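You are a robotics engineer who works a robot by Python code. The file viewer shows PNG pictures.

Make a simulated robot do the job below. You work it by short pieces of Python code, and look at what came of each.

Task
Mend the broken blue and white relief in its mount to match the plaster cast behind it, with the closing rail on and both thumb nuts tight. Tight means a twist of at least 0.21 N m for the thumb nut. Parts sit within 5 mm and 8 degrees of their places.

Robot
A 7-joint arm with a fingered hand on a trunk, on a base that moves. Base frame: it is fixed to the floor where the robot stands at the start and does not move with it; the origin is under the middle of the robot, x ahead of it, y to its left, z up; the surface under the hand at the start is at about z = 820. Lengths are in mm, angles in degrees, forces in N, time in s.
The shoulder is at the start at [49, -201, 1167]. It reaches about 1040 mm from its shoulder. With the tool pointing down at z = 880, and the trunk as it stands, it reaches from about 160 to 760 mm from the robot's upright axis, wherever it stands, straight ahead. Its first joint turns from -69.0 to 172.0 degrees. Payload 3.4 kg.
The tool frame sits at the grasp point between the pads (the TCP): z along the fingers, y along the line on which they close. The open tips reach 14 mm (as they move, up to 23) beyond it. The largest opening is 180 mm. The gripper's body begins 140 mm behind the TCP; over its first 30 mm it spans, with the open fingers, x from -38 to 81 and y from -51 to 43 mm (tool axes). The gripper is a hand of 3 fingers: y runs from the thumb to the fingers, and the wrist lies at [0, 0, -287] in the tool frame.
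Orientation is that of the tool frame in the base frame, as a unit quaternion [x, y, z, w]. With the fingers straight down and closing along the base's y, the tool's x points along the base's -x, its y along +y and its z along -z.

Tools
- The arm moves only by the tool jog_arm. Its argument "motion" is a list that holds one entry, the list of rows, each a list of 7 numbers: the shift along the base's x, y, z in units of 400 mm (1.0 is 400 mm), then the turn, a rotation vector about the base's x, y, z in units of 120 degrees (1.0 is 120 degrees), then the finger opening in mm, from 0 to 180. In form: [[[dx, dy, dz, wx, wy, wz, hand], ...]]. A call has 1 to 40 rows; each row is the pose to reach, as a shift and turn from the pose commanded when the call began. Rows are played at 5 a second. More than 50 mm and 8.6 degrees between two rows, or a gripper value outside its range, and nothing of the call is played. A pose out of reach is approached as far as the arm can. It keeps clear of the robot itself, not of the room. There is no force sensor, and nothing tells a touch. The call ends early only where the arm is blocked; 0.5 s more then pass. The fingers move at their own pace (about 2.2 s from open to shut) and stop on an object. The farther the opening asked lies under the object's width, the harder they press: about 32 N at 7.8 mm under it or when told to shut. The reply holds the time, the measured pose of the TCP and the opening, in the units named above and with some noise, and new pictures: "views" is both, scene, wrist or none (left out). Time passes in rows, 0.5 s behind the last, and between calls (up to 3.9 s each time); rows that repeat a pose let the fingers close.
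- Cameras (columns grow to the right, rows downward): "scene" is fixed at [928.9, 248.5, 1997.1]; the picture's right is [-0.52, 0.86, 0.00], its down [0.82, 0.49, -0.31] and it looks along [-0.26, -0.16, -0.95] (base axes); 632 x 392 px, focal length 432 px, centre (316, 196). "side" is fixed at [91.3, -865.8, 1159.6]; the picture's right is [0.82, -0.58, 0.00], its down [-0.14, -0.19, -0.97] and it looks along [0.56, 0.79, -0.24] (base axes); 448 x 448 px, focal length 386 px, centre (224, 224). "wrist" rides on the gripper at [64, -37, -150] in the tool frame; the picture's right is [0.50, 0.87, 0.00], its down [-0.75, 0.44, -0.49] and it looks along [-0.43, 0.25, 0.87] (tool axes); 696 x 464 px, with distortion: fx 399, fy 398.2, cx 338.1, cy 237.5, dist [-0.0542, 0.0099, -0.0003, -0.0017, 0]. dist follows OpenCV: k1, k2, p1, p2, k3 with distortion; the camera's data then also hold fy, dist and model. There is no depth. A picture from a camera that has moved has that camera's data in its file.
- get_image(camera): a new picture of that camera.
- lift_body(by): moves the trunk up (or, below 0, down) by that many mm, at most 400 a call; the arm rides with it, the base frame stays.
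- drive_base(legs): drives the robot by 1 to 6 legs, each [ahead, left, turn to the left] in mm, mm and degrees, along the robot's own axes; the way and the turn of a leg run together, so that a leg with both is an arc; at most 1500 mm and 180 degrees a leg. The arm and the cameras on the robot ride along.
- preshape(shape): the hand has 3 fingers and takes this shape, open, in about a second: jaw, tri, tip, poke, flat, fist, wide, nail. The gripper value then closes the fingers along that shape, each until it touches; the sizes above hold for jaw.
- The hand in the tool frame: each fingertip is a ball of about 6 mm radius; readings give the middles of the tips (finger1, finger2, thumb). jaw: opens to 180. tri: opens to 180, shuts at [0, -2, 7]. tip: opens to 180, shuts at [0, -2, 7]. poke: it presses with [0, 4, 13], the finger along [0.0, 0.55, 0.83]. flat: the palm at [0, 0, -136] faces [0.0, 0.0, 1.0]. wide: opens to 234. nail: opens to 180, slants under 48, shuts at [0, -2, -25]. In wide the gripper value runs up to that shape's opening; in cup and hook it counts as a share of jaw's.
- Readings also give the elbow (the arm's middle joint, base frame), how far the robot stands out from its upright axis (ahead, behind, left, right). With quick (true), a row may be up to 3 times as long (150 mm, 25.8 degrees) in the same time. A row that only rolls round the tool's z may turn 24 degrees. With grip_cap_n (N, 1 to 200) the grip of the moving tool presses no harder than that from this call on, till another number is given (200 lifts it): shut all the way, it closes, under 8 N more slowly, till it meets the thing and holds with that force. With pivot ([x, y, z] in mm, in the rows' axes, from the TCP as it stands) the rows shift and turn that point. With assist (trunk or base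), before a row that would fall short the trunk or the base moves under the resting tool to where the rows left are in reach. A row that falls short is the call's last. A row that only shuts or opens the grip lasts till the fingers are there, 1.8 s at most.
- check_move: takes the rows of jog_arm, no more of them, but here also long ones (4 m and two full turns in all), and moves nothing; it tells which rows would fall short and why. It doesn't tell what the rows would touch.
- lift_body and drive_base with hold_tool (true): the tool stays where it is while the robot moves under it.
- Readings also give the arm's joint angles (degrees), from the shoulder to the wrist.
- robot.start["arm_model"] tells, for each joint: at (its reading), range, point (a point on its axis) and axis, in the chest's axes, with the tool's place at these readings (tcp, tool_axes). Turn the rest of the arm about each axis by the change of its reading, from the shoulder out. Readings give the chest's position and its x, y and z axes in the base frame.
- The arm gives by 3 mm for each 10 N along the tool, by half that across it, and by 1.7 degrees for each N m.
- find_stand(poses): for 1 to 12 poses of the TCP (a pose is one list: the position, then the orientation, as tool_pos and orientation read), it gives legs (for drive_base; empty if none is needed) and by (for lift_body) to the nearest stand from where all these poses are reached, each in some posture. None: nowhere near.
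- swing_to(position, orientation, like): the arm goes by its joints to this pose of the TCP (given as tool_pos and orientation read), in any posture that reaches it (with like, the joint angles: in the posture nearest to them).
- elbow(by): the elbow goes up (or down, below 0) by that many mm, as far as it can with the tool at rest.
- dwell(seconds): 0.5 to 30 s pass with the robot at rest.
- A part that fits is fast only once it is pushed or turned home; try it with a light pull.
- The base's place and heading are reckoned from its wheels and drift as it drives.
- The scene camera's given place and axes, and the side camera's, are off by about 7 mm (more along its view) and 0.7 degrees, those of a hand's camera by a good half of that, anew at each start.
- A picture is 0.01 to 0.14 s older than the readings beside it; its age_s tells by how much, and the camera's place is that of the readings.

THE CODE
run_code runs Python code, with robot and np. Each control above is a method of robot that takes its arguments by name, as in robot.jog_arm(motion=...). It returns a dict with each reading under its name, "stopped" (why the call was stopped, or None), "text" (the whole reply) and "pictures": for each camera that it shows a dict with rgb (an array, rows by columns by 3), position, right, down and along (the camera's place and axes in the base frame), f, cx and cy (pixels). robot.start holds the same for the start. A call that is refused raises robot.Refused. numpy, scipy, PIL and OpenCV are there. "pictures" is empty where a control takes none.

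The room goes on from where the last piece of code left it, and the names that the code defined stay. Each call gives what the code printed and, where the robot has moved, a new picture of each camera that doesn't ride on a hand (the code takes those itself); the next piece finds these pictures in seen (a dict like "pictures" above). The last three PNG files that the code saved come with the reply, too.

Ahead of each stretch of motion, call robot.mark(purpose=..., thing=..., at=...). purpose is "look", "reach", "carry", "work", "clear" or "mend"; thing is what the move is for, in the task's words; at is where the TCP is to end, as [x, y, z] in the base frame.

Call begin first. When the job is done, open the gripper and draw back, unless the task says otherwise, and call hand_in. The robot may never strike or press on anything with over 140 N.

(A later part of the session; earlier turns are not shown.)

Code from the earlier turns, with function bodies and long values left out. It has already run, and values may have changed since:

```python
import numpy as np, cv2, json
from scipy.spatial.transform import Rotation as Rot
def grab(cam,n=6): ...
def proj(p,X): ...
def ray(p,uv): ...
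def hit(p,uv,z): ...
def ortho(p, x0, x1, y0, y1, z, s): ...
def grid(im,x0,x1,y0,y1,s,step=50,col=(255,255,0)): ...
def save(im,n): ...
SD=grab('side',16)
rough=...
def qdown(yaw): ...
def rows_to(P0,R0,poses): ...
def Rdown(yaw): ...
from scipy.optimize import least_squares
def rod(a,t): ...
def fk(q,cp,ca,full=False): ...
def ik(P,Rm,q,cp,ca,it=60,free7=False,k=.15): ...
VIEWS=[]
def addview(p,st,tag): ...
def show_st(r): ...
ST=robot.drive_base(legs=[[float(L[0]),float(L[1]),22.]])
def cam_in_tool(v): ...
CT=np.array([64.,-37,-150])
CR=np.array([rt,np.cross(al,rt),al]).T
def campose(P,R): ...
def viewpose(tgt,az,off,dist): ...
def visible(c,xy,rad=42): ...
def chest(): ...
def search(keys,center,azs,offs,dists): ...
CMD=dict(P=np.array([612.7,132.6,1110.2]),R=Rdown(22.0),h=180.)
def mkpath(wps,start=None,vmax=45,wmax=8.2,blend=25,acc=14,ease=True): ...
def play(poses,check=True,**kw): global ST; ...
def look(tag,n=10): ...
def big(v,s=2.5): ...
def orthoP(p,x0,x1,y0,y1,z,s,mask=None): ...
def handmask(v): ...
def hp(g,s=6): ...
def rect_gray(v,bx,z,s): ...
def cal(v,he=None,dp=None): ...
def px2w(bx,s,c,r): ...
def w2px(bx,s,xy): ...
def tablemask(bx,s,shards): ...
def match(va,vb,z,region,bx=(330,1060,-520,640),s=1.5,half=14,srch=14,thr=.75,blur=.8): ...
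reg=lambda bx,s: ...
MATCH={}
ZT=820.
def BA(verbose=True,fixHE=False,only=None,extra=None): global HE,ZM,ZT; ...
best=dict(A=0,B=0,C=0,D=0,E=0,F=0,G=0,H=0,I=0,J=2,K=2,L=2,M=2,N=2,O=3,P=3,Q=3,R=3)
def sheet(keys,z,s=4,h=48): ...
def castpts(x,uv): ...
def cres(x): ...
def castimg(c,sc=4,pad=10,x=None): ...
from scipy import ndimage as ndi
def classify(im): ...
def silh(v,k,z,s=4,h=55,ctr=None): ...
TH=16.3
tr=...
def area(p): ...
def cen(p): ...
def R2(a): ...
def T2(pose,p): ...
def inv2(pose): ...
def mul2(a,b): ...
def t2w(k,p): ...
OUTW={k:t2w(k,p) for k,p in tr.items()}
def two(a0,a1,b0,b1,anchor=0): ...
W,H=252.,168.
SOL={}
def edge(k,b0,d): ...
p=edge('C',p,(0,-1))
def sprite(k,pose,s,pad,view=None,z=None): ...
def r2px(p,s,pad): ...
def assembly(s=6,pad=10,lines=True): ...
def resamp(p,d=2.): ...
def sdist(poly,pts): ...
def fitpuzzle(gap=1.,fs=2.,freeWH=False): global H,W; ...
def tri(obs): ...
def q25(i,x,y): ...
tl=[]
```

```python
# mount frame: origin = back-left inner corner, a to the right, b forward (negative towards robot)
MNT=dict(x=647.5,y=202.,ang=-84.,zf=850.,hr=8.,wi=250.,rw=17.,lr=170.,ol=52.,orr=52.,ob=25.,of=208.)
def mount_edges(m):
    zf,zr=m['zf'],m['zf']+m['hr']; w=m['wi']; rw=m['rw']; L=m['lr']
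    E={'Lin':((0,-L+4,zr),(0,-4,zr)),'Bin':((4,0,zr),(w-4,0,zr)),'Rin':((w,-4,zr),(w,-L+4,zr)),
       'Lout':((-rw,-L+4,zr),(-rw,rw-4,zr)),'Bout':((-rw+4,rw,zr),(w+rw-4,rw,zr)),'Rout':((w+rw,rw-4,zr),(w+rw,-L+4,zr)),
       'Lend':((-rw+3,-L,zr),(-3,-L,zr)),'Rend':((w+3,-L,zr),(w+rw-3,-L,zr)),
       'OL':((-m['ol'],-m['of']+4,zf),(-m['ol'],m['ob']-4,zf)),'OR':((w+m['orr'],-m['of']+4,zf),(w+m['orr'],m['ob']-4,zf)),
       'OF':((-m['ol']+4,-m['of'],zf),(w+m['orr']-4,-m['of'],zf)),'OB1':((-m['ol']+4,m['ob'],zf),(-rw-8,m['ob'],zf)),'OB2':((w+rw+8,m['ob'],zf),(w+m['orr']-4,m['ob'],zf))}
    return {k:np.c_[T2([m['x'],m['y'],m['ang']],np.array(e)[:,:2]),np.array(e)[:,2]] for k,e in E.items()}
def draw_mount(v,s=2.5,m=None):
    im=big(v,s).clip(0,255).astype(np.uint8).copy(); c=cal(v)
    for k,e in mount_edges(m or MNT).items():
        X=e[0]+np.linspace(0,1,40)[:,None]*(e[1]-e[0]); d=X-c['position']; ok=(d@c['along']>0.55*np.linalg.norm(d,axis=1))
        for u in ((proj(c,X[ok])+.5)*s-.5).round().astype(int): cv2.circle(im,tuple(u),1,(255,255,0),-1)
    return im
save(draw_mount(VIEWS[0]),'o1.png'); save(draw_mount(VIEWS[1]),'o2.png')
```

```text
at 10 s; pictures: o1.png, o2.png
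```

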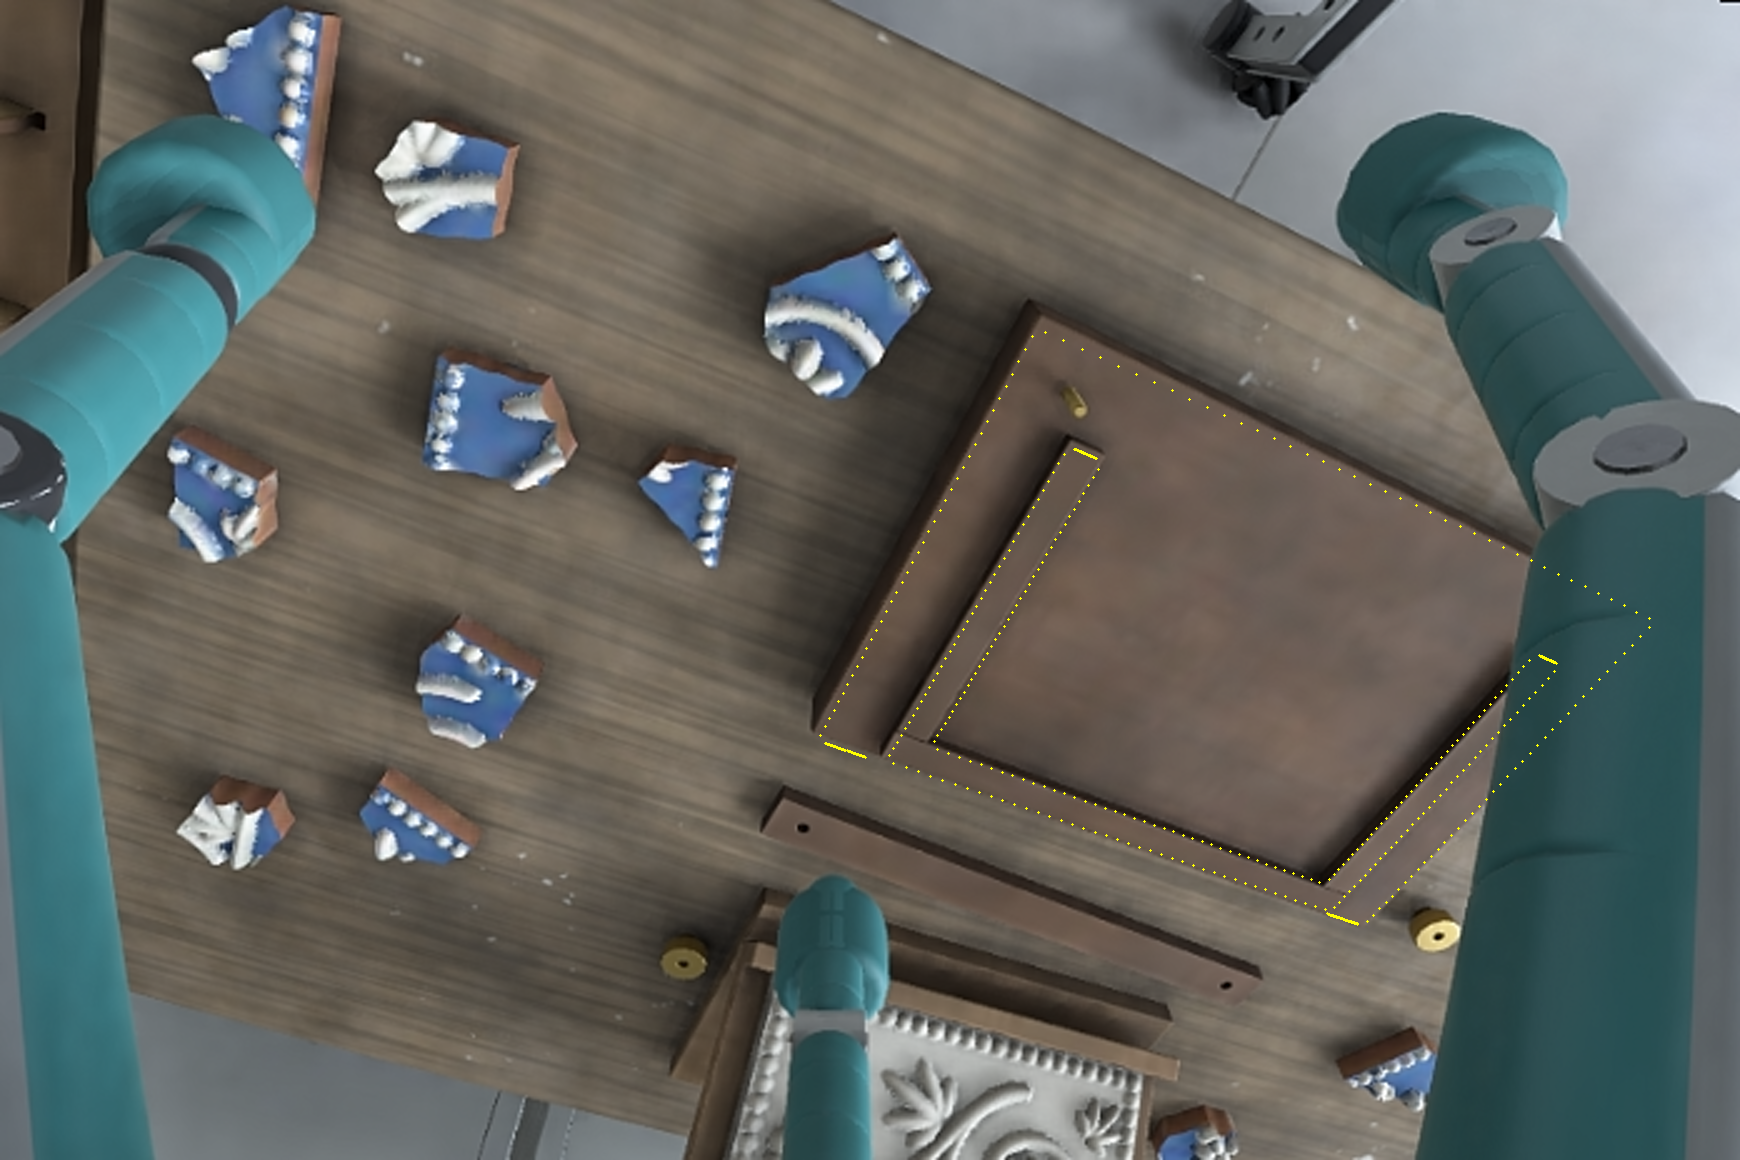

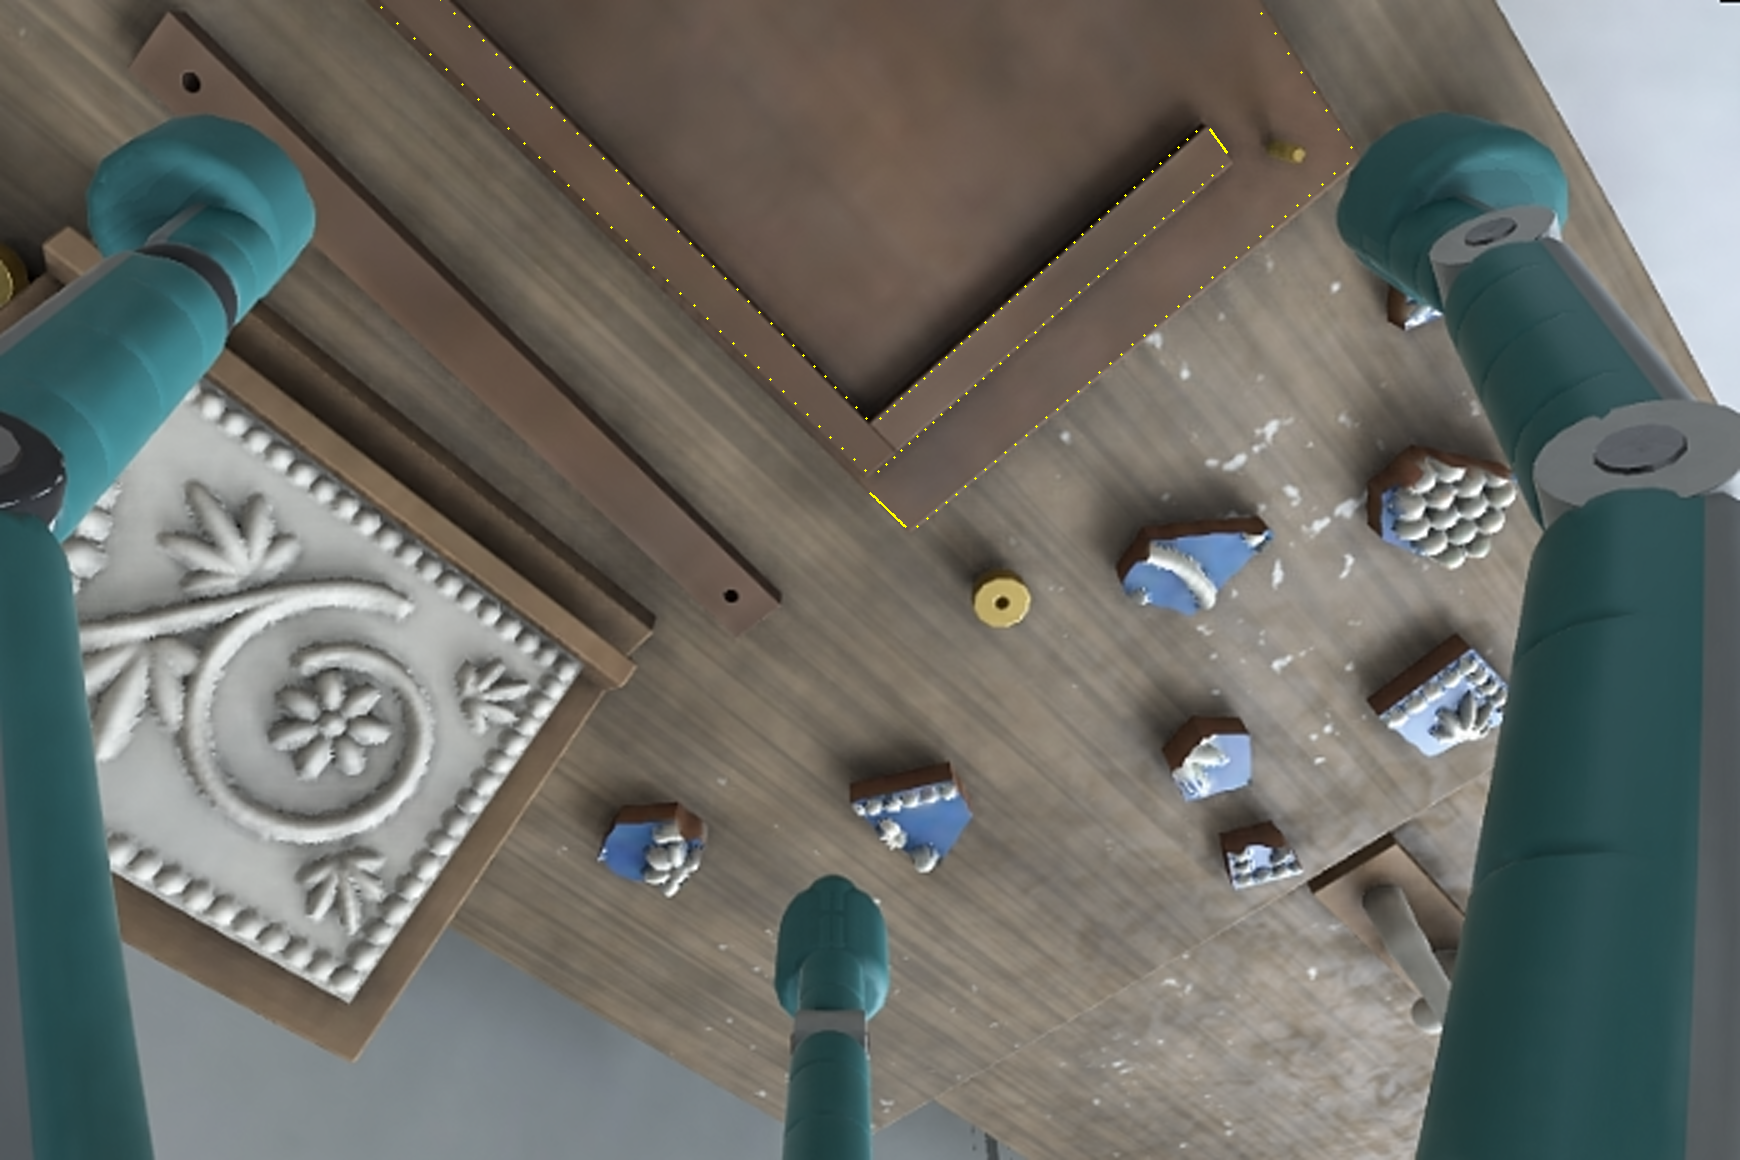

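```python
MNT.update(ang=-84.2,wi=251.,lr=171.)
class SDF:
    def __init__(s,polys,box,res=.25):
        s.box=box; s.res=res; n=(int((box[1]-box[0])/res),int((box[3]-box[2])/res)); m=np.zeros(n,np.uint8)
        for p in polys:
            q=((np.asarray(p)-[box[0],box[2]])/res)[:,::-1]; cv2.fillPoly(m,[(q*16).round().astype(np.int32)],1,shift=4)
        s.d=(cv2.distanceTransform(1-m,cv2.DIST_L2,cv2.DIST_MASK_PRECISE)-cv2.distanceTransform(m,cv2.DIST_L2,cv2.DIST_MASK_PRECISE))*res
    def __call__(s,p):
        p=np.asarray(p,float); q=(p.reshape(-1,2)-[s.box[0],s.box[2]])/s.res
        return ndi.map_coordinates(s.d,q.T,order=1,mode='nearest').reshape(p.shape[:-1])
    def n(s,p,h=1.):
        g=np.stack([s(p+[h,0])-s(p-[h,0]),s(p+[0,h])-s(p-[0,h])],-1); return g/np.maximum(np.linalg.norm(g,axis=-1,keepdims=True),1e-9)
def ev(a): a=np.radians(a); return np.stack([np.cos(a),np.sin(a)],-1)
def rect(a0,a1,b0,b1): return np.array([[a0,b0],[a1,b0],[a1,b1],[a0,b1]],float)
def rails():
    m=MNT; w=m['wi']; return [rect(-17,0,-m['lr'],17),rect(-17,w+17,0,17),rect(w,w+17,-m['lr'],17),rect(w/2-152-3,w/2-152+3,-190,-184),rect(w/2+152-3,w/2+152+3,-190,-184)]
def nominal(k): return mul2([(MNT['wi']-W)/2,-H-1.,0],SOL[k])
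FD=np.array([0,120,240.])  # finger directions relative to finger2's direction psi; the camera sits opposite finger2
def grasps(poly,step=3):
    c0=cen(poly); sd=SDF([poly],(c0[0]-90,c0[0]+90,c0[1]-90,c0[1]+90)); rs=np.arange(75,5,-.25); out=[]
    def radii(c,psi):
        e=ev(psi+FD); d=sd(c+rs[None,:,None]*e[:,None]); return rs[np.argmax(d<6,1)],e
    for psi in np.arange(0,120,step):
        c=c0.copy()
        for it in range(40):
            r,e=radii(c,psi); dc=((r-r.mean())[:,None]*e).sum(0)*2/3; c=c+dc*.6
            if np.abs(r-r.mean()).max()<.2: break
        else: continue
        pts=c+r[:,None]*e; n=sd.n(pts,1.5); ang=np.degrees(np.arccos(np.clip((n*e).sum(1),-1,1)))
        worst=ang.copy()
        for off in(-3,3):
            t=ev(psi+FD+90); d=sd(c+off*t[:,None]+rs[None,:,None]*e[:,None]); r2=rs[np.argmax(d<6,1)]
            n2=sd.n(c+off*t+r2[:,None]*e,1.5); worst=np.maximum(worst,np.degrees(np.arccos(np.clip((n2*e).sum(1),-1,1))))
        out.append(dict(psi=float(psi),c=c,r=r.mean(),ang=ang.max(),worst=worst.max(),off=np.linalg.norm(c-c0),cost=.5*ang.max()+.5*worst.max()+.8*np.linalg.norm(c-c0)))
    return sorted(out,key=lambda g:g['cost'])
PADO,PADR=5.5,11.5
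def cone(poly,obs):
    S=resamp(poly,1.); base=np.minimum(obs(S),.6); ds=np.arange(-10,191,1.); ts=np.array([2,4,6,9,12,16,20,25,30,40.]); sc=[]
    for d in ds:
        D=obs(S[None]-ts[:,None,None]*ev(d)); sc.append(((D-np.minimum(base.min(),0)).min(1)/ts)[2:].min())
    sc=np.array(sc); return ds,sc
def plan_set(k,polyM,obs,d,G,clr=3.,rel=3.):
    S=resamp(polyM,1.); res=[]
    for g in G:
        e=ev(g['psi']+FD); f=g['c']+(g['r']+rel+PADO)*e
        for t in np.arange(6,80,1.):
            sh=-t*ev(d)
            if obs(S+sh).min()>=min(clr,2.5) and obs(f+sh).min()>=PADR+clr: res.append((g['cost']+.35*t,t,g)); break
    res.sort(key=lambda a:a[0]); return res
ORDER=list('PLJEDNFCRIKOBMAGQH')
for PADO,PADR in((5.5,11.5),(0,7)):
  print('pad',PADO,PADR); placed=[]
  for k in ORDER:
    pm=T2(nominal(k),OUTW[k]); obs=SDF(rails()+[T2(nominal(j),OUTW[j]) for j in placed],(-80,330,-280,60),.4)
    ds,sc=cone(pm,obs); d=ds[sc.argmax()]; ok=ds[sc>0]
    G=grasps(pm); r=plan_set(k,pm,obs,d,G)
    _,t,g=r[0]; print(k,'cone',ok.min() if len(ok) else None,ok.max() if len(ok) else None,'d',d,'t',t,'ang',round(g['ang']),round(g['worst']),'off',round(g['off'],1),'r',g['r'].round(1),'| best',round(G[0]['ang']),round(G[0]['worst']),'centroid b',(cen(pm)-t*ev(d)).round())
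    placed.append(k)
```

```text
pad 5.5 11.5
P cone 87.0 180.0 d 133.0 t 39.0 ang 21 21 off 3.3 r 23.7 | best 21 21 centroid b [ 43. -47.]
L cone -1.0 92.0 d 46.0 t 39.0 ang 11 21 off 11.5 r 36.8 | best 11 21 centroid b [199. -66.]
J cone -1.0 77.0 d 38.0 t 45.0 ang 18 18 off 1.8 r 35.8 | best 18 18 centroid b [136. -56.]
E cone 91.0 181.0 d 135.0 t 39.0 ang 14 14 off 3.5 r 22.6 | best 14 14 centroid b [ 81. -45.]
D cone 44.0 87.0 d 66.0 t 31.0 ang 17 18 off 4.8 r 34.4 | best 17 18 centroid b [106. -57.]
N cone 50.0 96.0 d 73.0 t 42.0 ang 18 20 off 9.4 r 28.2 | best 18 20 centroid b [ 64. -80.]
F cone 87.0 111.0 d 99.0 t 29.0 ang 43 44 off 5.8 r 29.7 | best 6 6 centroid b [ 30. -85.]
C cone 89.0 154.0 d 122.0 t 30.0 ang 13 14 off 5.3 r 30.0 | best 13 14 centroid b [  54. -120.]
R cone 94.0 161.0 d 127.0 t 46.0 ang 4 4 off 2.8 r 31.1 | best 4 4 centroid b [ 120. -120.]
I cone 92.0 148.0 d 121.0 t 29.0 ang 7 7 off 1.4 r 29.2 | best 6 6 centroid b [158. -99.]
K cone 70.0 117.0 d 94.0 t 37.0 ang 9 12 off 4.2 r 32.4 | best 9 12 centroid b [ 200. -120.]
O cone 27.0 135.0 d 82.0 t 35.0 ang 19 20 off 1.1 r 27.7 | best 19 20 centroid b [ 160. -148.]
B cone 36.0 94.0 d 65.0 t 36.0 ang 15 15 off 1.6 r 28.0 | best 3 27 centroid b [ 106. -148.]
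M cone 87.0 167.0 d 127.0 t 44.0 ang 24 24 off 1.9 r 33.7 | best 24 24 centroid b [  55. -177.]
A cone 43.0 94.0 d 69.0 t 63.0 ang 25 28 off 7.9 r 27.1 | best 25 28 centroid b [ 211. -182.]
G cone 90.0 125.0 d 107.0 t 32.0 ang 12 31 off 3.1 r 39.3 | best 18 18 centroid b [  92. -172.]
Q cone 49.0 117.0 d 83.0 t 50.0 ang 5 7 off 2.1 r 29.6 | best 5 7 centroid b [ 191. -195.]
H cone 79.0 100.0 d 90.0 t 41.0 ang 21 21 off 8.1 r 28.1 | best 21 21 centroid b [ 141. -193.]
pad 0 7
P cone 87.0 180.0 d 133.0 t 25.0 ang 21 21 off 3.3 r 23.7 | best 21 21 centroid b [ 34. -37.]
L cone -1.0 92.0 d 46.0 t 25.0 ang 11 21 off 11.5 r 36.8 | best 11 21 centroid b [209. -56.]
J cone -1.0 77.0 d 38.0 t 30.0 ang 18 18 off 1.8 r 35.8 | best 18 18 centroid b [148. -46.]
E cone 91.0 181.0 d 135.0 t 25.0 ang 14 14 off 3.5 r 22.6 | best 14 14 centroid b [ 71. -35.]
D cone 44.0 87.0 d 66.0 t 20.0 ang 17 18 off 4.8 r 34.4 | best 17 18 centroid b [110. -47.]
N cone 50.0 96.0 d 73.0 t 33.0 ang 18 20 off 9.4 r 28.2 | best 18 20 centroid b [ 67. -71.]
F cone 87.0 111.0 d 99.0 t 34.0 ang 32 35 off 4.0 r 29.1 | best 6 6 centroid b [ 31. -90.]
C cone 89.0 154.0 d 122.0 t 20.0 ang 13 14 off 5.3 r 30.0 | best 13 14 centroid b [  48. -111.]
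R cone 94.0 161.0 d 127.0 t 35.0 ang 4 4 off 2.8 r 31.1 | best 4 4 centroid b [ 113. -111.]
I cone 92.0 148.0 d 121.0 t 19.0 ang 7 7 off 1.4 r 29.2 | best 6 6 centroid b [153. -91.]
K cone 70.0 117.0 d 94.0 t 24.0 ang 9 12 off 4.2 r 32.4 | best 9 12 centroid b [ 199. -107.]
O cone 27.0 135.0 d 82.0 t 24.0 ang 19 20 off 1.1 r 27.7 | best 19 20 centroid b [ 161. -137.]
B cone 36.0 94.0 d 65.0 t 20.0 ang 15 15 off 1.6 r 28.0 | best 3 27 centroid b [ 113. -133.]
M cone 87.0 167.0 d 127.0 t 28.0 ang 24 24 off 1.9 r 33.7 | best 24 24 centroid b [  45. -165.]
A cone 43.0 94.0 d 69.0 t 47.0 ang 25 28 off 7.9 r 27.1 | best 25 28 centroid b [ 216. -167.]
G cone 90.0 125.0 d 107.0 t 21.0 ang 12 31 off 3.1 r 39.3 | best 18 18 centroid b [  88. -161.]
Q cone 49.0 117.0 d 83.0 t 35.0 ang 5 7 off 2.1 r 29.6 | best 5 7 centroid b [ 193. -180.]
H cone 79.0 100.0 d 90.0 t 36.0 ang 21 21 off 8.1 r 28.1 | best 21 21 centroid b [ 141. -188.]
at 10 s; pictures: none, as the robot has not moved
```

```python
CUR={k:np.zeros(3) for k in rough}   # shard frame -> world
ZB={k:None for k in rough}           # base height, None = table
def zb(k): return ZT if ZB[k] is None else ZB[k]
def vmask(v):
    if 'mask' not in v: v['mask']=handmask(v)
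    return v['mask']
def samp(c,img,xy,z,interp=cv2.INTER_LINEAR,border=0):
    z=np.broadcast_to(z,xy.shape[:-1]); uv=proj(c,np.concatenate([xy,z[...,None]],-1)).astype(np.float32)
    return cv2.remap(img,uv[...,0],uv[...,1],interp,borderValue=border)
RES=.25
def sgrid(k,h=56):
    c=np.round(cen(OUTW0[k])); t=(np.arange(int(2*h/RES))+.5)*RES
    X,Y=np.meshgrid(c[0]+h-t,c[1]+h-t,indexing='ij'); return np.stack([X,Y],-1),c,h
def s2px(k,p,h=56): c=np.round(cen(OUTW0[k])); p=np.asarray(p,float); return np.stack([(c[1]+h-p[...,1])/RES-.5,(c[0]+h-p[...,0])/RES-.5],-1)
def px2s(k,q,h=56): c=np.round(cen(OUTW0[k])); q=np.asarray(q,float); return np.stack([c[0]+h-(q[...,1]+.5)*RES,c[1]+h-(q[...,0]+.5)*RES],-1)
def pmask(k,poly):
    m=np.zeros((448,448),np.uint8); cv2.fillPoly(m,[(s2px(k,poly)*16).round().astype(np.int32)],1,shift=4); return m>0
OUTW0={k:p.copy() for k,p in OUTW.items()}
def tiles_img(tl,n=5):
    tl=list(tl)
    while len(tl)%n: tl.append(tl[0]*0)
    return np.vstack([np.hstack(tl[i:i+n]) for i in range(0,len(tl),n)])
def crop(k,v,z,pose=None,s=8,h=40,polys=(),ticks=True):
    c0=np.round(cen(OUTW0[k])); t=(np.arange(int(2*h*s))+.5)/s; X,Y=np.meshgrid(c0[0]+h-t,c0[1]+h-t,indexing='ij')
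    im=samp(cal(v),v['rgb'],T2(CUR[k] if pose is None else pose,np.stack([X,Y],-1)),z,cv2.INTER_CUBIC).clip(0,255).astype(np.uint8).copy()
    for p,col in polys:
        q=np.stack([(c0[1]+h-p[:,1])*s-.5,(c0[0]+h-p[:,0])*s-.5],-1); cv2.polylines(im,[(q*16).round().astype(np.int32)],True,col,1,cv2.LINE_AA,shift=4)
    cv2.putText(im,k+' '+v['tag'],(5,22),0,.7,(255,255,0),2)
    return im
def silhouette(k,v,pose=None,z0=None):
    """sub-pixel silhouette of an isolated shard, as polygon in image px"""
    pose=CUR[k] if pose is None else pose; z0=zb(k) if z0 is None else z0
    G,c0,h=sgrid(k); Gw=T2(pose,G); c=cal(v); z=z0+TH
    im=samp(c,v['rgb'],Gw,z,cv2.INTER_CUBIC); ok=samp(c,(1-vmask(v)).astype(np.uint8),Gw,z,cv2.INTER_NEAREST)>0
    # prior: swept outline
    cp=T2(inv2(pose),c['position'][:2]); ch=c['position'][2]; pr=np.zeros((448,448),bool)
    for dz in np.linspace(0,TH+3,12): pr|=pmask(k,cp+(OUTW[k]-cp)*(ch-z)/(ch-z0-dz))
    dout=ndi.distance_transform_edt(~pr)*RES; din=ndi.distance_transform_edt(pr)*RES
    rb,rg,L=classify(im); ring=(dout>5)&(dout<10)&ok
    rb0,rg0,L0=np.median(rb[ring]),np.median(rg[ring]),np.percentile(L[ring],70)
    fg=((rb<rb0-.05)|(rg>rg0+.05)|(L>L0*1.45))&(dout<5)|(din>2.5)
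    fg=ndi.binary_fill_holes(ndi.binary_closing(fg,iterations=5)); fg=ndi.binary_opening(fg,iterations=4)
    lab,n=ndi.label(fg); fg=lab==lab[224,224]
    cs,_=cv2.findContours(fg.astype(np.uint8),cv2.RETR_EXTERNAL,cv2.CHAIN_APPROX_NONE); q=resamp(max(cs,key=len)[:,0].astype(float),2)
    q=ndi.gaussian_filter1d(q,1.2,axis=0,mode='wrap'); tq=ndi.gaussian_filter1d(np.roll(q,-1,0)-np.roll(q,1,0),1.5,axis=0,mode='wrap'); nq=np.c_[tq[:,1],-tq[:,0]]; nq/=np.linalg.norm(nq,axis=1)[:,None]
    if area(q)<0: nq=-nq
    pxmm=np.linalg.norm(c['position']-[*T2(pose,c0),z])/399/RES
    ts=np.linspace(-2.6,1.6,43)*pxmm; S=(q[:,None]+ts[None,:,None]*nq[:,None]).astype(np.float32); pf=cv2.remap(im,S[...,0],S[...,1],cv2.INTER_LINEAR)
    fgc=pf[:,:8].mean(1); bgc=pf[:,-5:].mean(1); dd=fgc-bgc; al=((pf-bgc[:,None])*dd[:,None]).sum(-1)/np.maximum((dd*dd).sum(-1),1)[:,None]
    idx=42-np.argmax(al[:,::-1]>.5,1); off=ndi.gaussian_filter1d(ndi.median_filter(ts[idx],7,mode='wrap'),1.5,mode='wrap')
    q=q+off[:,None]*nq; sm=pmask(k,px2s(k,q))|~ok
    return sm,cp,ch,z,ok
def hull(k,views,hrel=None):
    G,c0,h=sgrid(k); F=np.ones((448,448),bool)
    for v,pose,z0 in views:
        z0=zb(k) if z0 is None else z0
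        sm,cp,ch,z,ok=silhouette(k,v,pose,z0)
        for dz in [0.3,TH/2,TH]+([] if hrel is None else [TH+hrel[...,None]*.8]):
            q=s2px(k,cp+(G-cp)*(ch-z)/(ch-z0-dz)).astype(np.float32); F&=cv2.remap(sm.astype(np.uint8),q[...,0],q[...,1],cv2.INTER_NEAREST)>0
    F&=ndi.distance_transform_edt(~pmask(k,OUTW[k]))*RES<4.5
    F=ndi.binary_opening(F,iterations=2)
    cs,_=cv2.findContours(F.astype(np.uint8),cv2.RETR_EXTERNAL,cv2.CHAIN_APPROX_NONE); q=cv2.approxPolyDP(max(cs,key=len),1.2,True)[:,0]
    p=px2s(k,q); return p if area(p)>0 else p[::-1]
SH={}
def blueness(im): f=im.clip(1); return np.clip(((f[...,2]-f[...,0])/f.sum(-1)-.035)/.07,0,1)
def build(k,v,pose=None,z0=None):
    G,c0,h=sgrid(k); z0=zb(k) if z0 is None else z0; Gw=T2(CUR[k] if pose is None else pose,G); c=cal(v)
    im=samp(c,v['rgb'],Gw,z0+TH+.7,cv2.INTER_CUBIC); m=pmask(k,OUTW[k]); bl=blueness(im)
    inner=ndi.binary_erosion(m,iterations=5); ii=ndi.distance_transform_edt(~inner,return_distances=False,return_indices=True); bl=bl[ii[0],ii[1]]
    d=ndi.distance_transform_edt(bl<.5)*RES; hr=ndi.gaussian_filter(np.where(d<4.5,5.5*np.sqrt(np.clip(1-(1-d/4.5)**2,0,1)),5.5+np.minimum(d-4.5,6)*.4),1.5)
    SH[k]=dict(bl=bl,hr=hr,m=m,tex=samp(c,v['rgb'],Gw,z0+TH+hr,cv2.INTER_CUBIC))
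VL={'J':[2],'K':[2],'L':[2],'M':[2],'N':[2,1],'O':[2,3,1],'P':[3,1],'Q':[3,1],'R':[3,1]}
tl=[]; NEW={}
for k in rough:
    v=VIEWS[best[k]]; build(k,v)
    if k=='A': continue
    NEW[k]=hull(k,[(VIEWS[i],None,None) for i in VL.get(k,[0])],SH[k]['hr'])
    tl.append(crop(k,v,ZT+TH,s=4,h=50,polys=[(NEW[k],(255,255,0))]))
save(tiles_img(tl),'o1.png')
```

```text
at 10 s; pictures: o1.png
```

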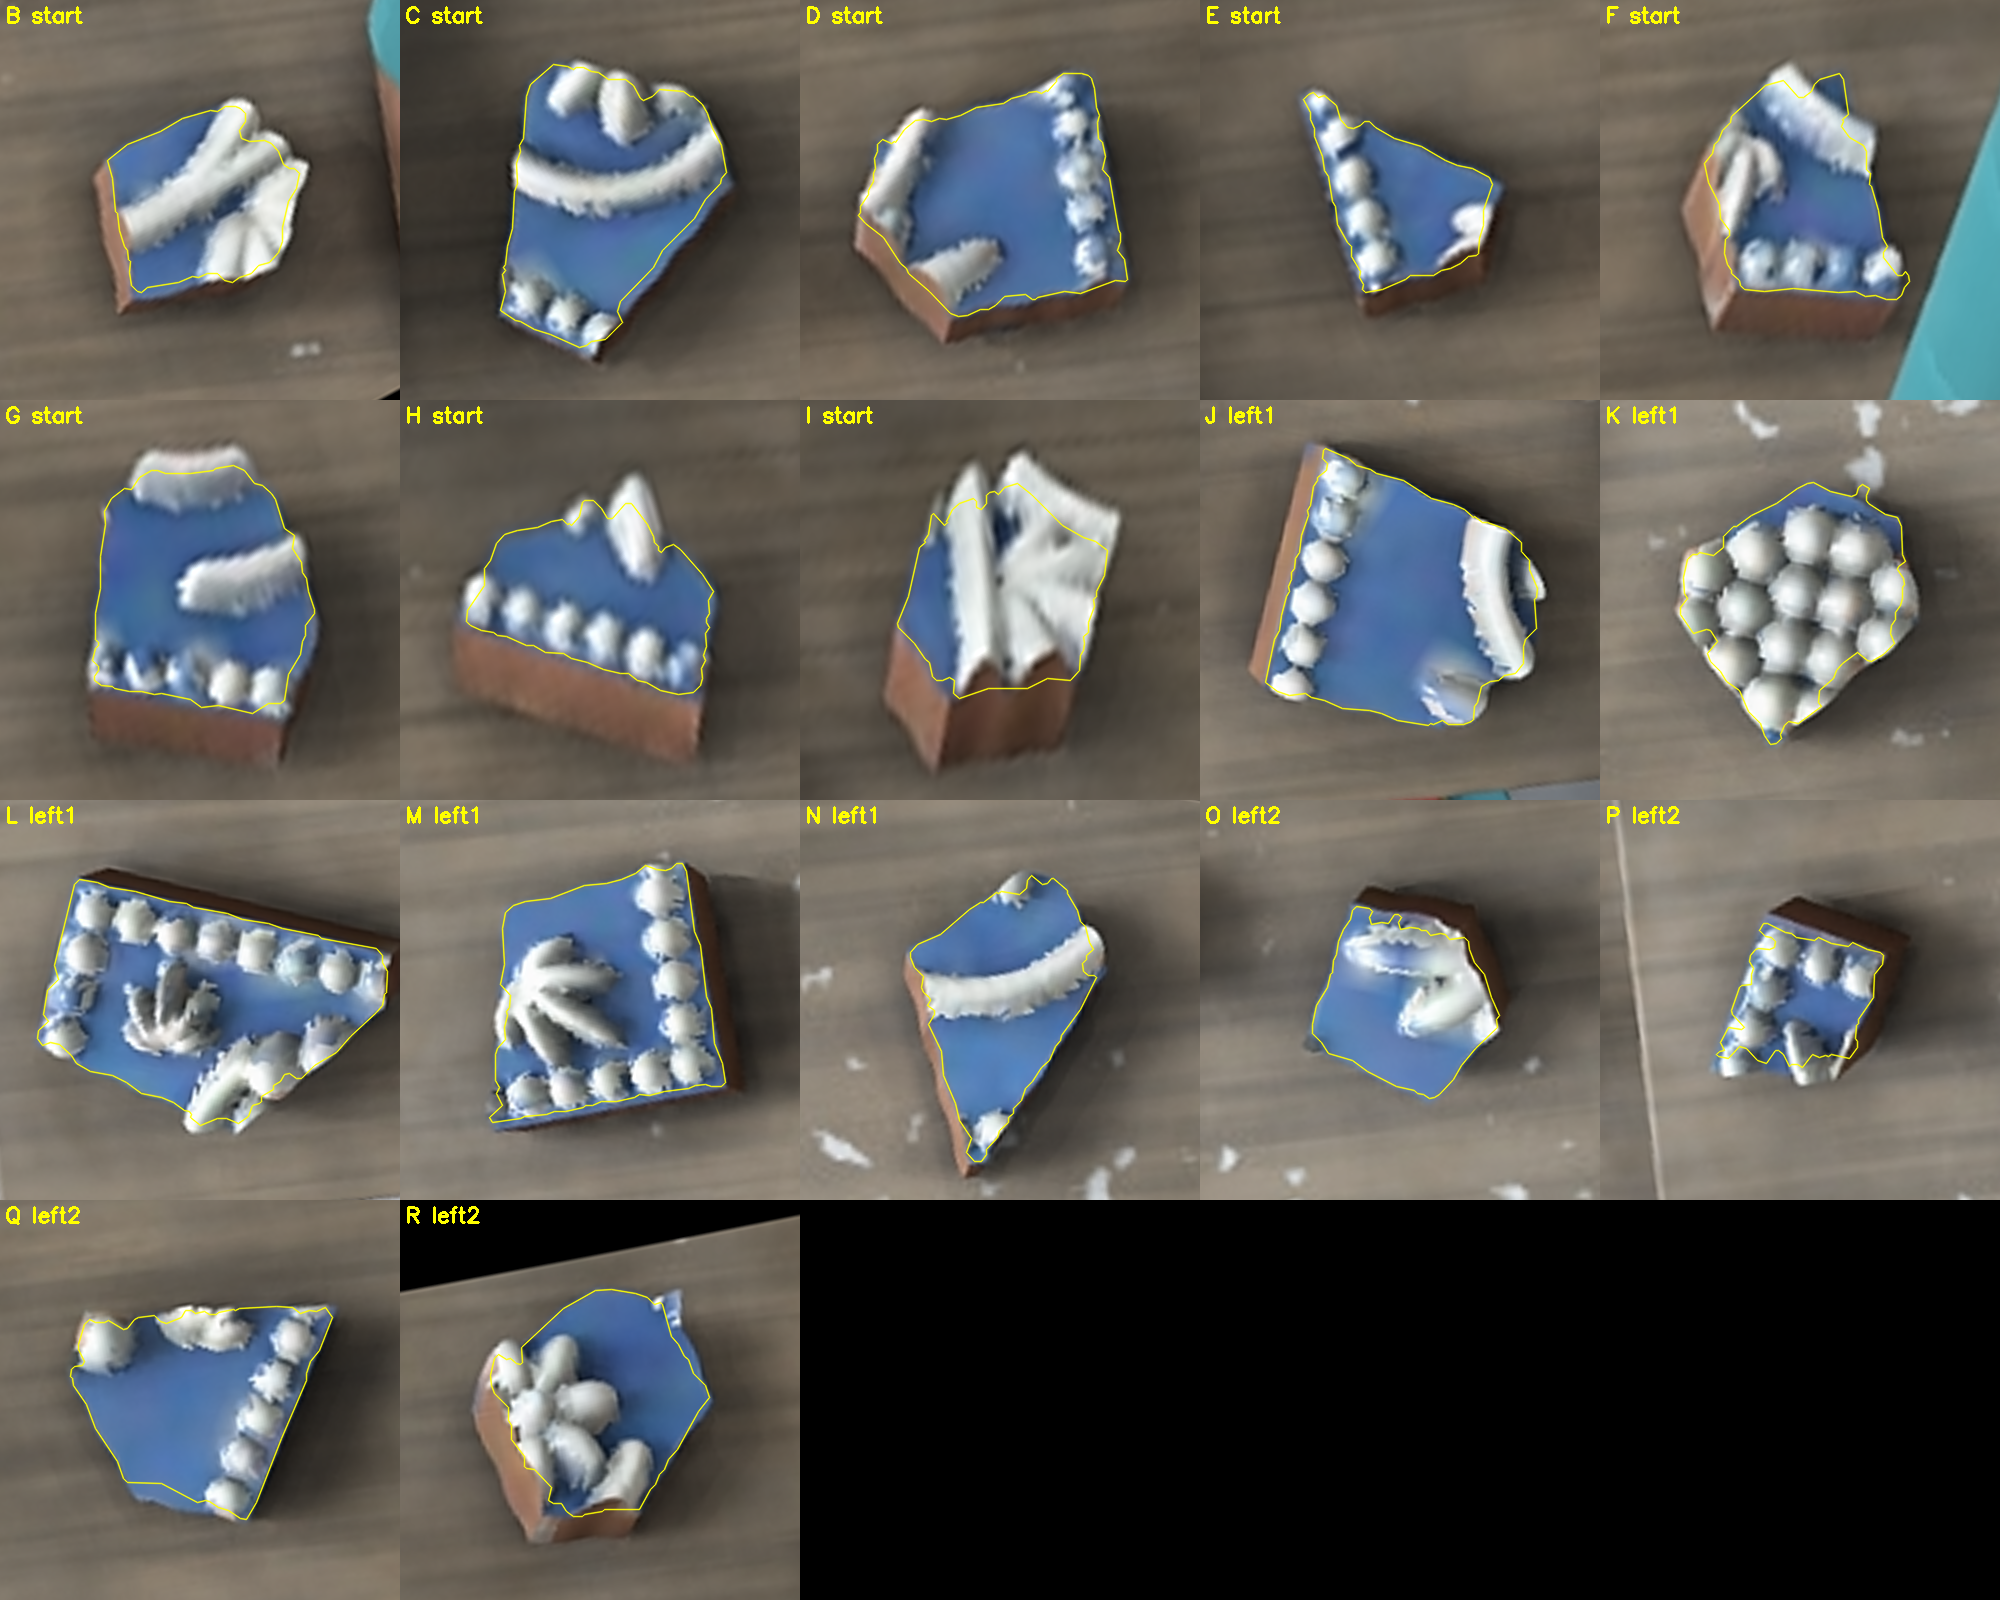

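```python
PADO,PADR=5.5,11.5
def Rpsi(psi): return Rdown(psi-30)
def psi_of(R): d=R.apply([-np.sqrt(3)/2,.5,0]); return np.degrees(np.arctan2(d[1],d[0]))
def wrap(a): return (np.asarray(a)+180)%360-180
def MP(): return np.array([MNT['x'],MNT['y'],MNT['ang']])
def pts_path(wps,**kw): return mkpath(wps,**kw)
def simq(poses,q=None):
    q=np.array(ST['joint angles']) if q is None else q; cp,ca=chest(); out=[]
    for P,R,h in poses:
        q,e=ik(P,R.as_matrix(),q,cp,ca,it=12,free7=True,k=.05); out.append(np.r_[q,e])
    return np.array(out)
k='P'; G=grasps(OUTW[k],2)
for g in G[:4]: print({a:np.round(b,1) for a,b in g.items()})
print('rot',wrap(mul2(MP(),nominal(k))[2]))
g=G[0]; psi=g['psi']+120*np.round((200-g['psi'])/120); print(psi)
Ph=np.r_[g['c'],ZT+85]
path=mkpath([dict(P=Ph,R=Rpsi(psi),h=2*(g['r']-6)+22)])
print(len(path),simq(path)[-1].round())
print(robot.check_move(motion=[rows_to(CMD['P'],CMD['R'],path+[(np.r_[g['c'],ZT+16],Rpsi(psi),50)])])['text'])
```

```text
{'psi': np.float64(78.0), 'c': array([636.5, 559.8]), 'r': np.float64(23.8), 'ang': np.float64(20.8), 'worst': np.float64(21.1), 'off': np.float64(3.6), 'cost': np.float64(23.8)}
{'psi': np.float64(60.0), 'c': array([637.8, 558.5]), 'r': np.float64(24.8), 'ang': np.float64(9.5), 'worst': np.float64(30.1), 'off': np.float64(5.1), 'cost': np.float64(24.0)}
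{'psi': np.float64(80.0), 'c': array([636.2, 560. ]), 'r': np.float64(23.8), 'ang': np.float64(18.9), 'worst': np.float64(24.0), 'off': np.float64(3.3), 'cost': np.float64(24.1)}
{'psi': np.float64(82.0), 'c': array([636.1, 560.3]), 'r': np.float64(23.7), 'ang': np.float64(17.7), 'worst': np.float64(26.9), 'off': np.float64(3.0), 'cost': np.float64(24.7)}
rot 25.28430959278529
198.0
8 [102. -14. -98.  28. -79.  90. -15.   0.]
every row is in reach
fingertips at the last pose, as now bent (base frame): [[705.0, 496.0, 831.0], [543.0, 531.0, 831.0], [654.0, 655.0, 831.0]]
at 10 s; pictures: scene, side
```

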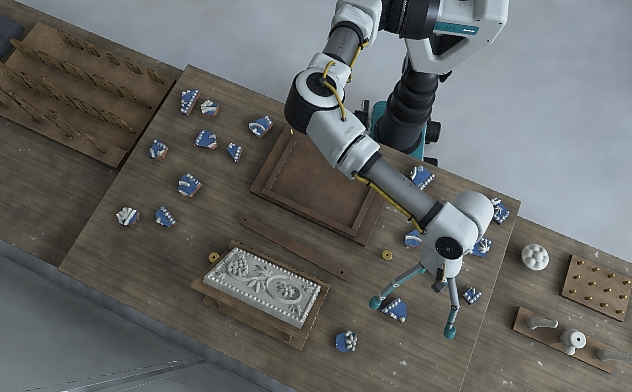

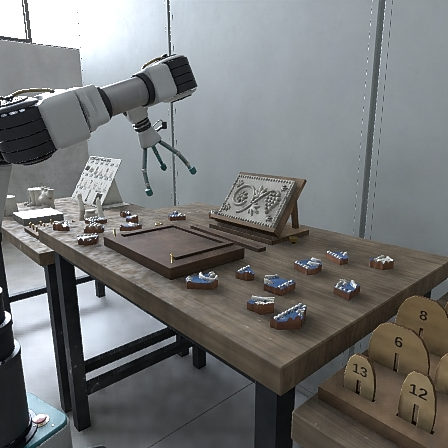

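```python
robot.mark(purpose='reach',thing='relief shard for the far left corner',at=[*g['c'],ZT+16])
play(path); print(ST['fingertips'],ST['width'])
V=look('P_hover'); save(big(V),'o1.png')
save(np.hstack([crop('P',V,ZT+TH,polys=[(OUTW['P'],(255,255,0))]),crop('P',V,ZT,polys=[(OUTW['P'],(255,255,0))])]),'o2.png')
```

```text
t 11.7 rows 8 cmd [636.5 559.8 906.6] err [-3.6  1.5  0.3] [ 0.1  0.2 -0.4] w 47.4 q [102 -13 -98  30 -79  90 -13] chest [123.5, 156.7, 1157.3] 
[[19.2, 11.3, 3.9], [-18.7, 10.9, 4.3], [-0.3, -25.5, 4.8]] 47.4
at 12 s; pictures: scene, side, o1.png, o2.png
```

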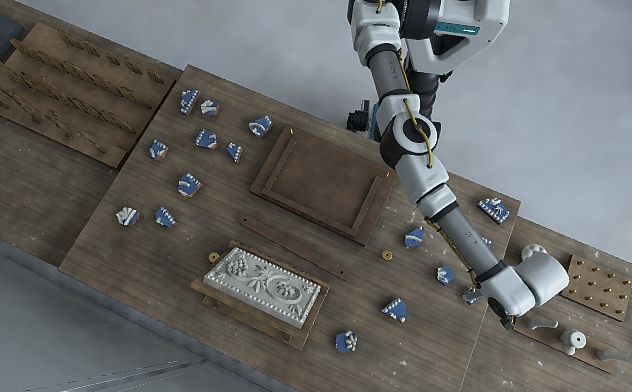

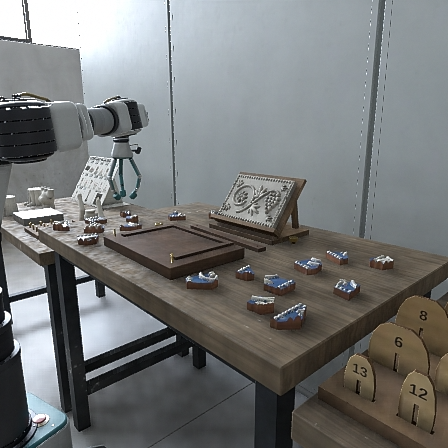

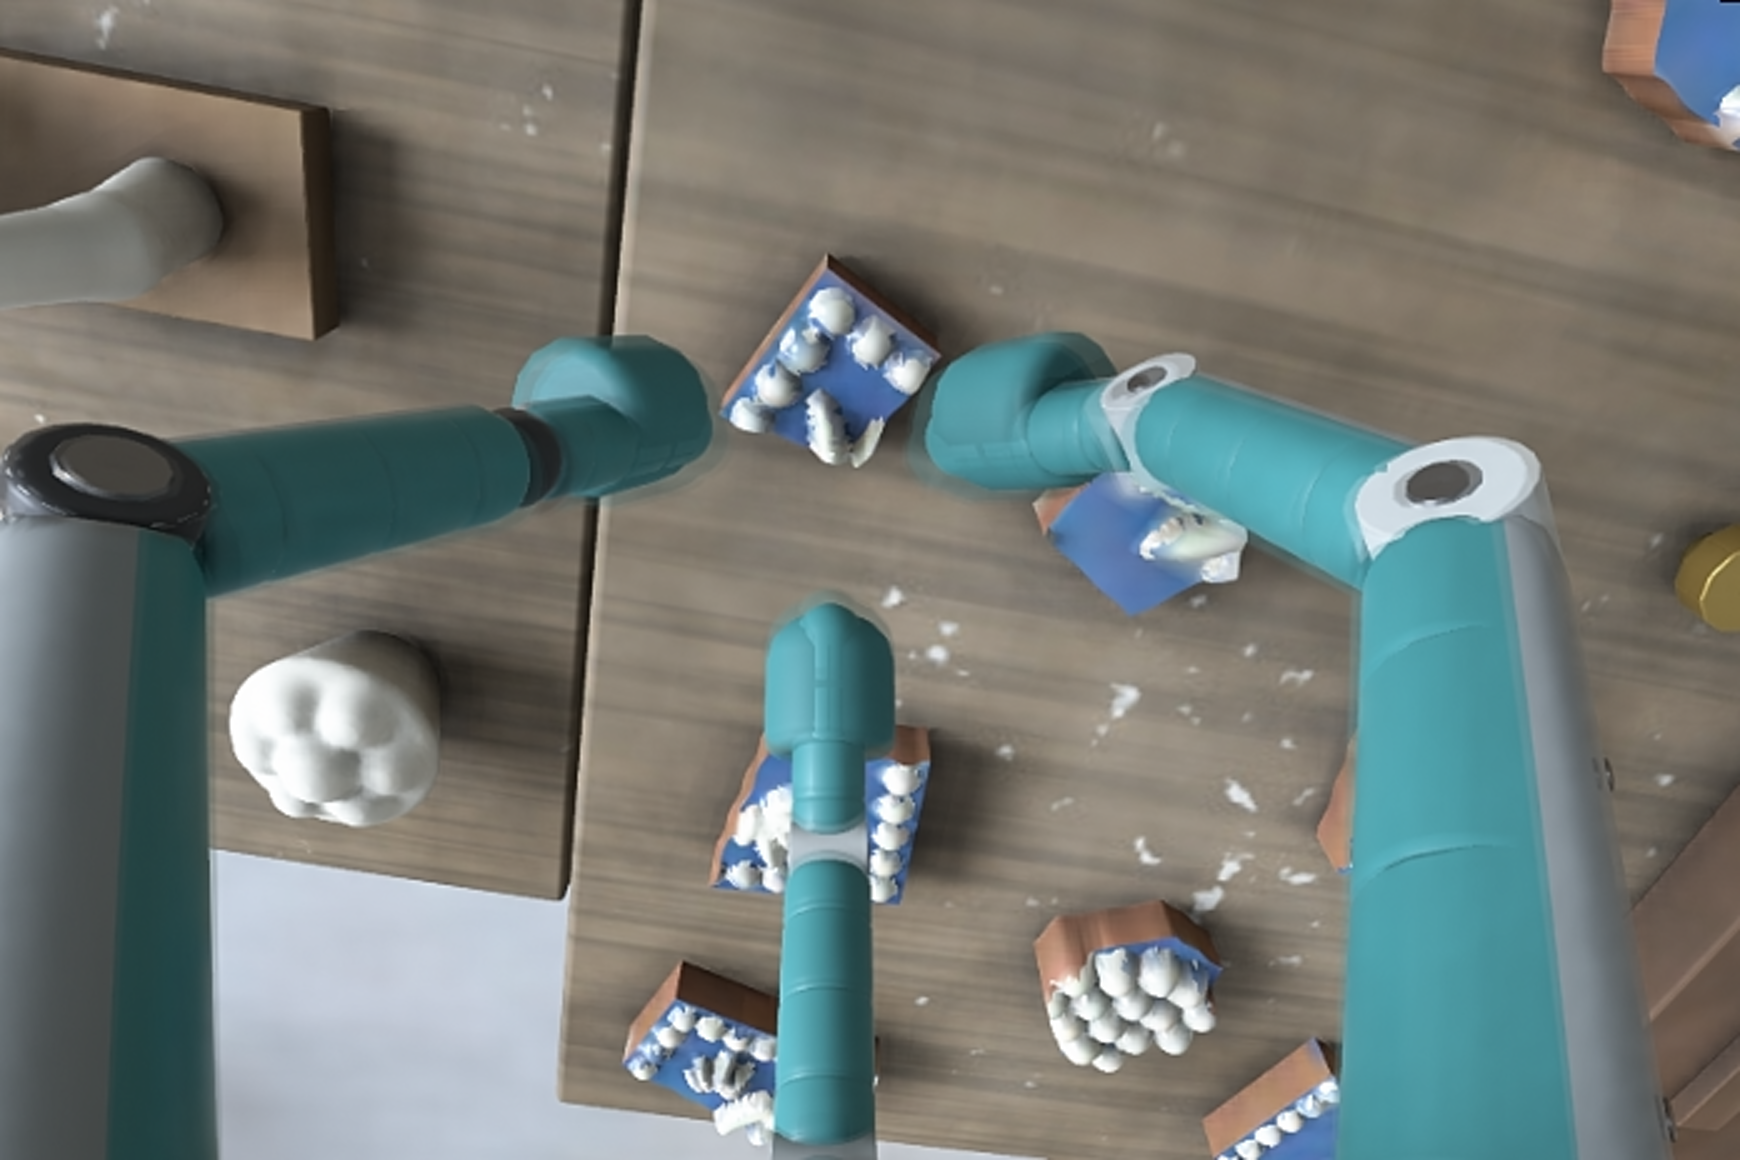

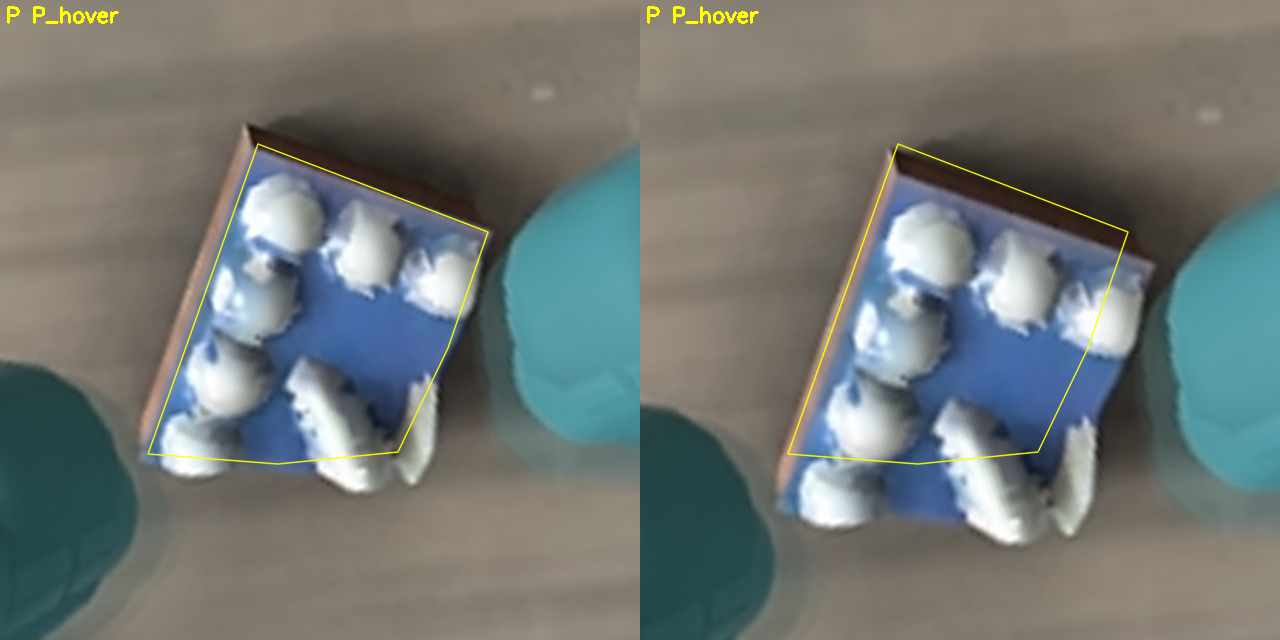

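```python
VIEWS.pop()
def grab(cam,n=8):
    ps=[]
    for i in range(n+40):
        r=robot.get_image(camera=cam); p=r['pictures'][cam]; g=cv2.GaussianBlur(p['rgb'].astype(np.float32),(0,0),2); p['_g']=g/g.mean()
        if ps and (np.abs(p['position']-ps[-1]['position']).max()>1e-6 or np.abs(p['_g']-ps[-1]['_g']).max()>.12): ps=[]
        ps.append(p)
        if len(ps)>=n: break
    p=dict(ps[-1]); p.pop('_g'); p['rgb']=np.mean([q['rgb'].astype(np.float32) for q in ps],0); p['nfr']=(len(ps),i+1); p['taken']=r.get('taken'); return p
def tcp_of(v):
    M=np.array([v['right'],v['down'],v['along']]).T; R=Rot.from_matrix(M@CR.T); return v['position']-R.apply(CT),R
V=look('P_hover'); print(V['nfr'],V['taken']); P_,R_=tcp_of(V); print(P_-CMD['P'],(R_*CMD['R'].inv()).as_rotvec(degrees=True))
for v in VIEWS[2:4]: P_,R_=tcp_of(v); print(P_-v['cmd']['P'],(R_*v['cmd']['R'].inv()).as_rotvec(degrees=True))
print(robot.check_move(motion=[[[0,0,0,0,0,0,CMD['h']]]])['text'],CMD)
for i in (1,2,3):
    MATCH[(i,4,'t')]=match(VIEWS[i],VIEWS[4],ZT,reg)
BA()
save(big(V),'o1.png')
save(np.hstack([crop('P',V,ZT+TH,polys=[(OUTW['P'],(255,255,0))]),crop('P',VIEWS[3],ZT+TH,polys=[(OUTW['P'],(255,255,0))]),crop('P',VIEWS[3],ZT,polys=[(OUTW['P'],(255,255,0))])]),'o2.png')
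```

```text
(10, 42) 
[-3.38768582  1.74205598  1.65016668] [ 0.13915093  0.17288188 -0.29155297]
[-2.54892816  1.90847004  1.31143157] [ 0.12189031 -0.08876708 -0.2817843 ]
[0.43367472 1.27547108 1.49312712] [ 0.23998613  0.09311914 -0.14769489]
every row is in reach
fingertips at the last pose, as now bent (base frame): [[656.0, 542.0, 901.0], [607.0, 552.0, 901.0], [641.0, 591.0, 901.0]] {'P': array([636.52652781, 559.79607624, 906.60809046]), 'R': Rotation.from_matrix(array([[ 9.78147601e-01, -2.07911691e-01, -1.13315358e-16],
                            [-2.07911691e-01, -9.78147601e-01, -1.59985370e-17],
                            [-1.07512863e-16,  3.92085183e-17, -1.00000000e+00]])), 'h': 57.66666666666666}
HE [ 2.73  2.32  2.06 -0.22 -0.09 -0.01] ZT 822.12 ZM 850.0 sd [ 0.68  0.74  1.76  0.07  0.08  0.14  1.62 15.  ]
0 start [-1.53 -0.24 -0.1   0.   -0.   -0.33]
1 afterdrive [0.03 0.13 0.47 0.05 0.05 0.05]
2 left1 [ 0.1   0.04 -0.23 -0.02 -0.05  0.05]
3 left2 [-0.13 -0.1   0.23  0.06 -0.02 -0.04]
4 P_hover [ 0.01 -0.06 -0.39  0.02  0.09 -0.04]
{(1, 2, 't'): (68, 0.15), (1, 3, 't'): (36, 0.24), (2, 3, 't'): (18, 0.06), (0, 1, 't'): (28, 0.16), (1, 4, 't'): (40, 0.2), (2, 4, 't'): (44, 0.09), (3, 4, 't'): (38, 0.12)}
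at 12 s; pictures: scene, side, o1.png, o2.png
```

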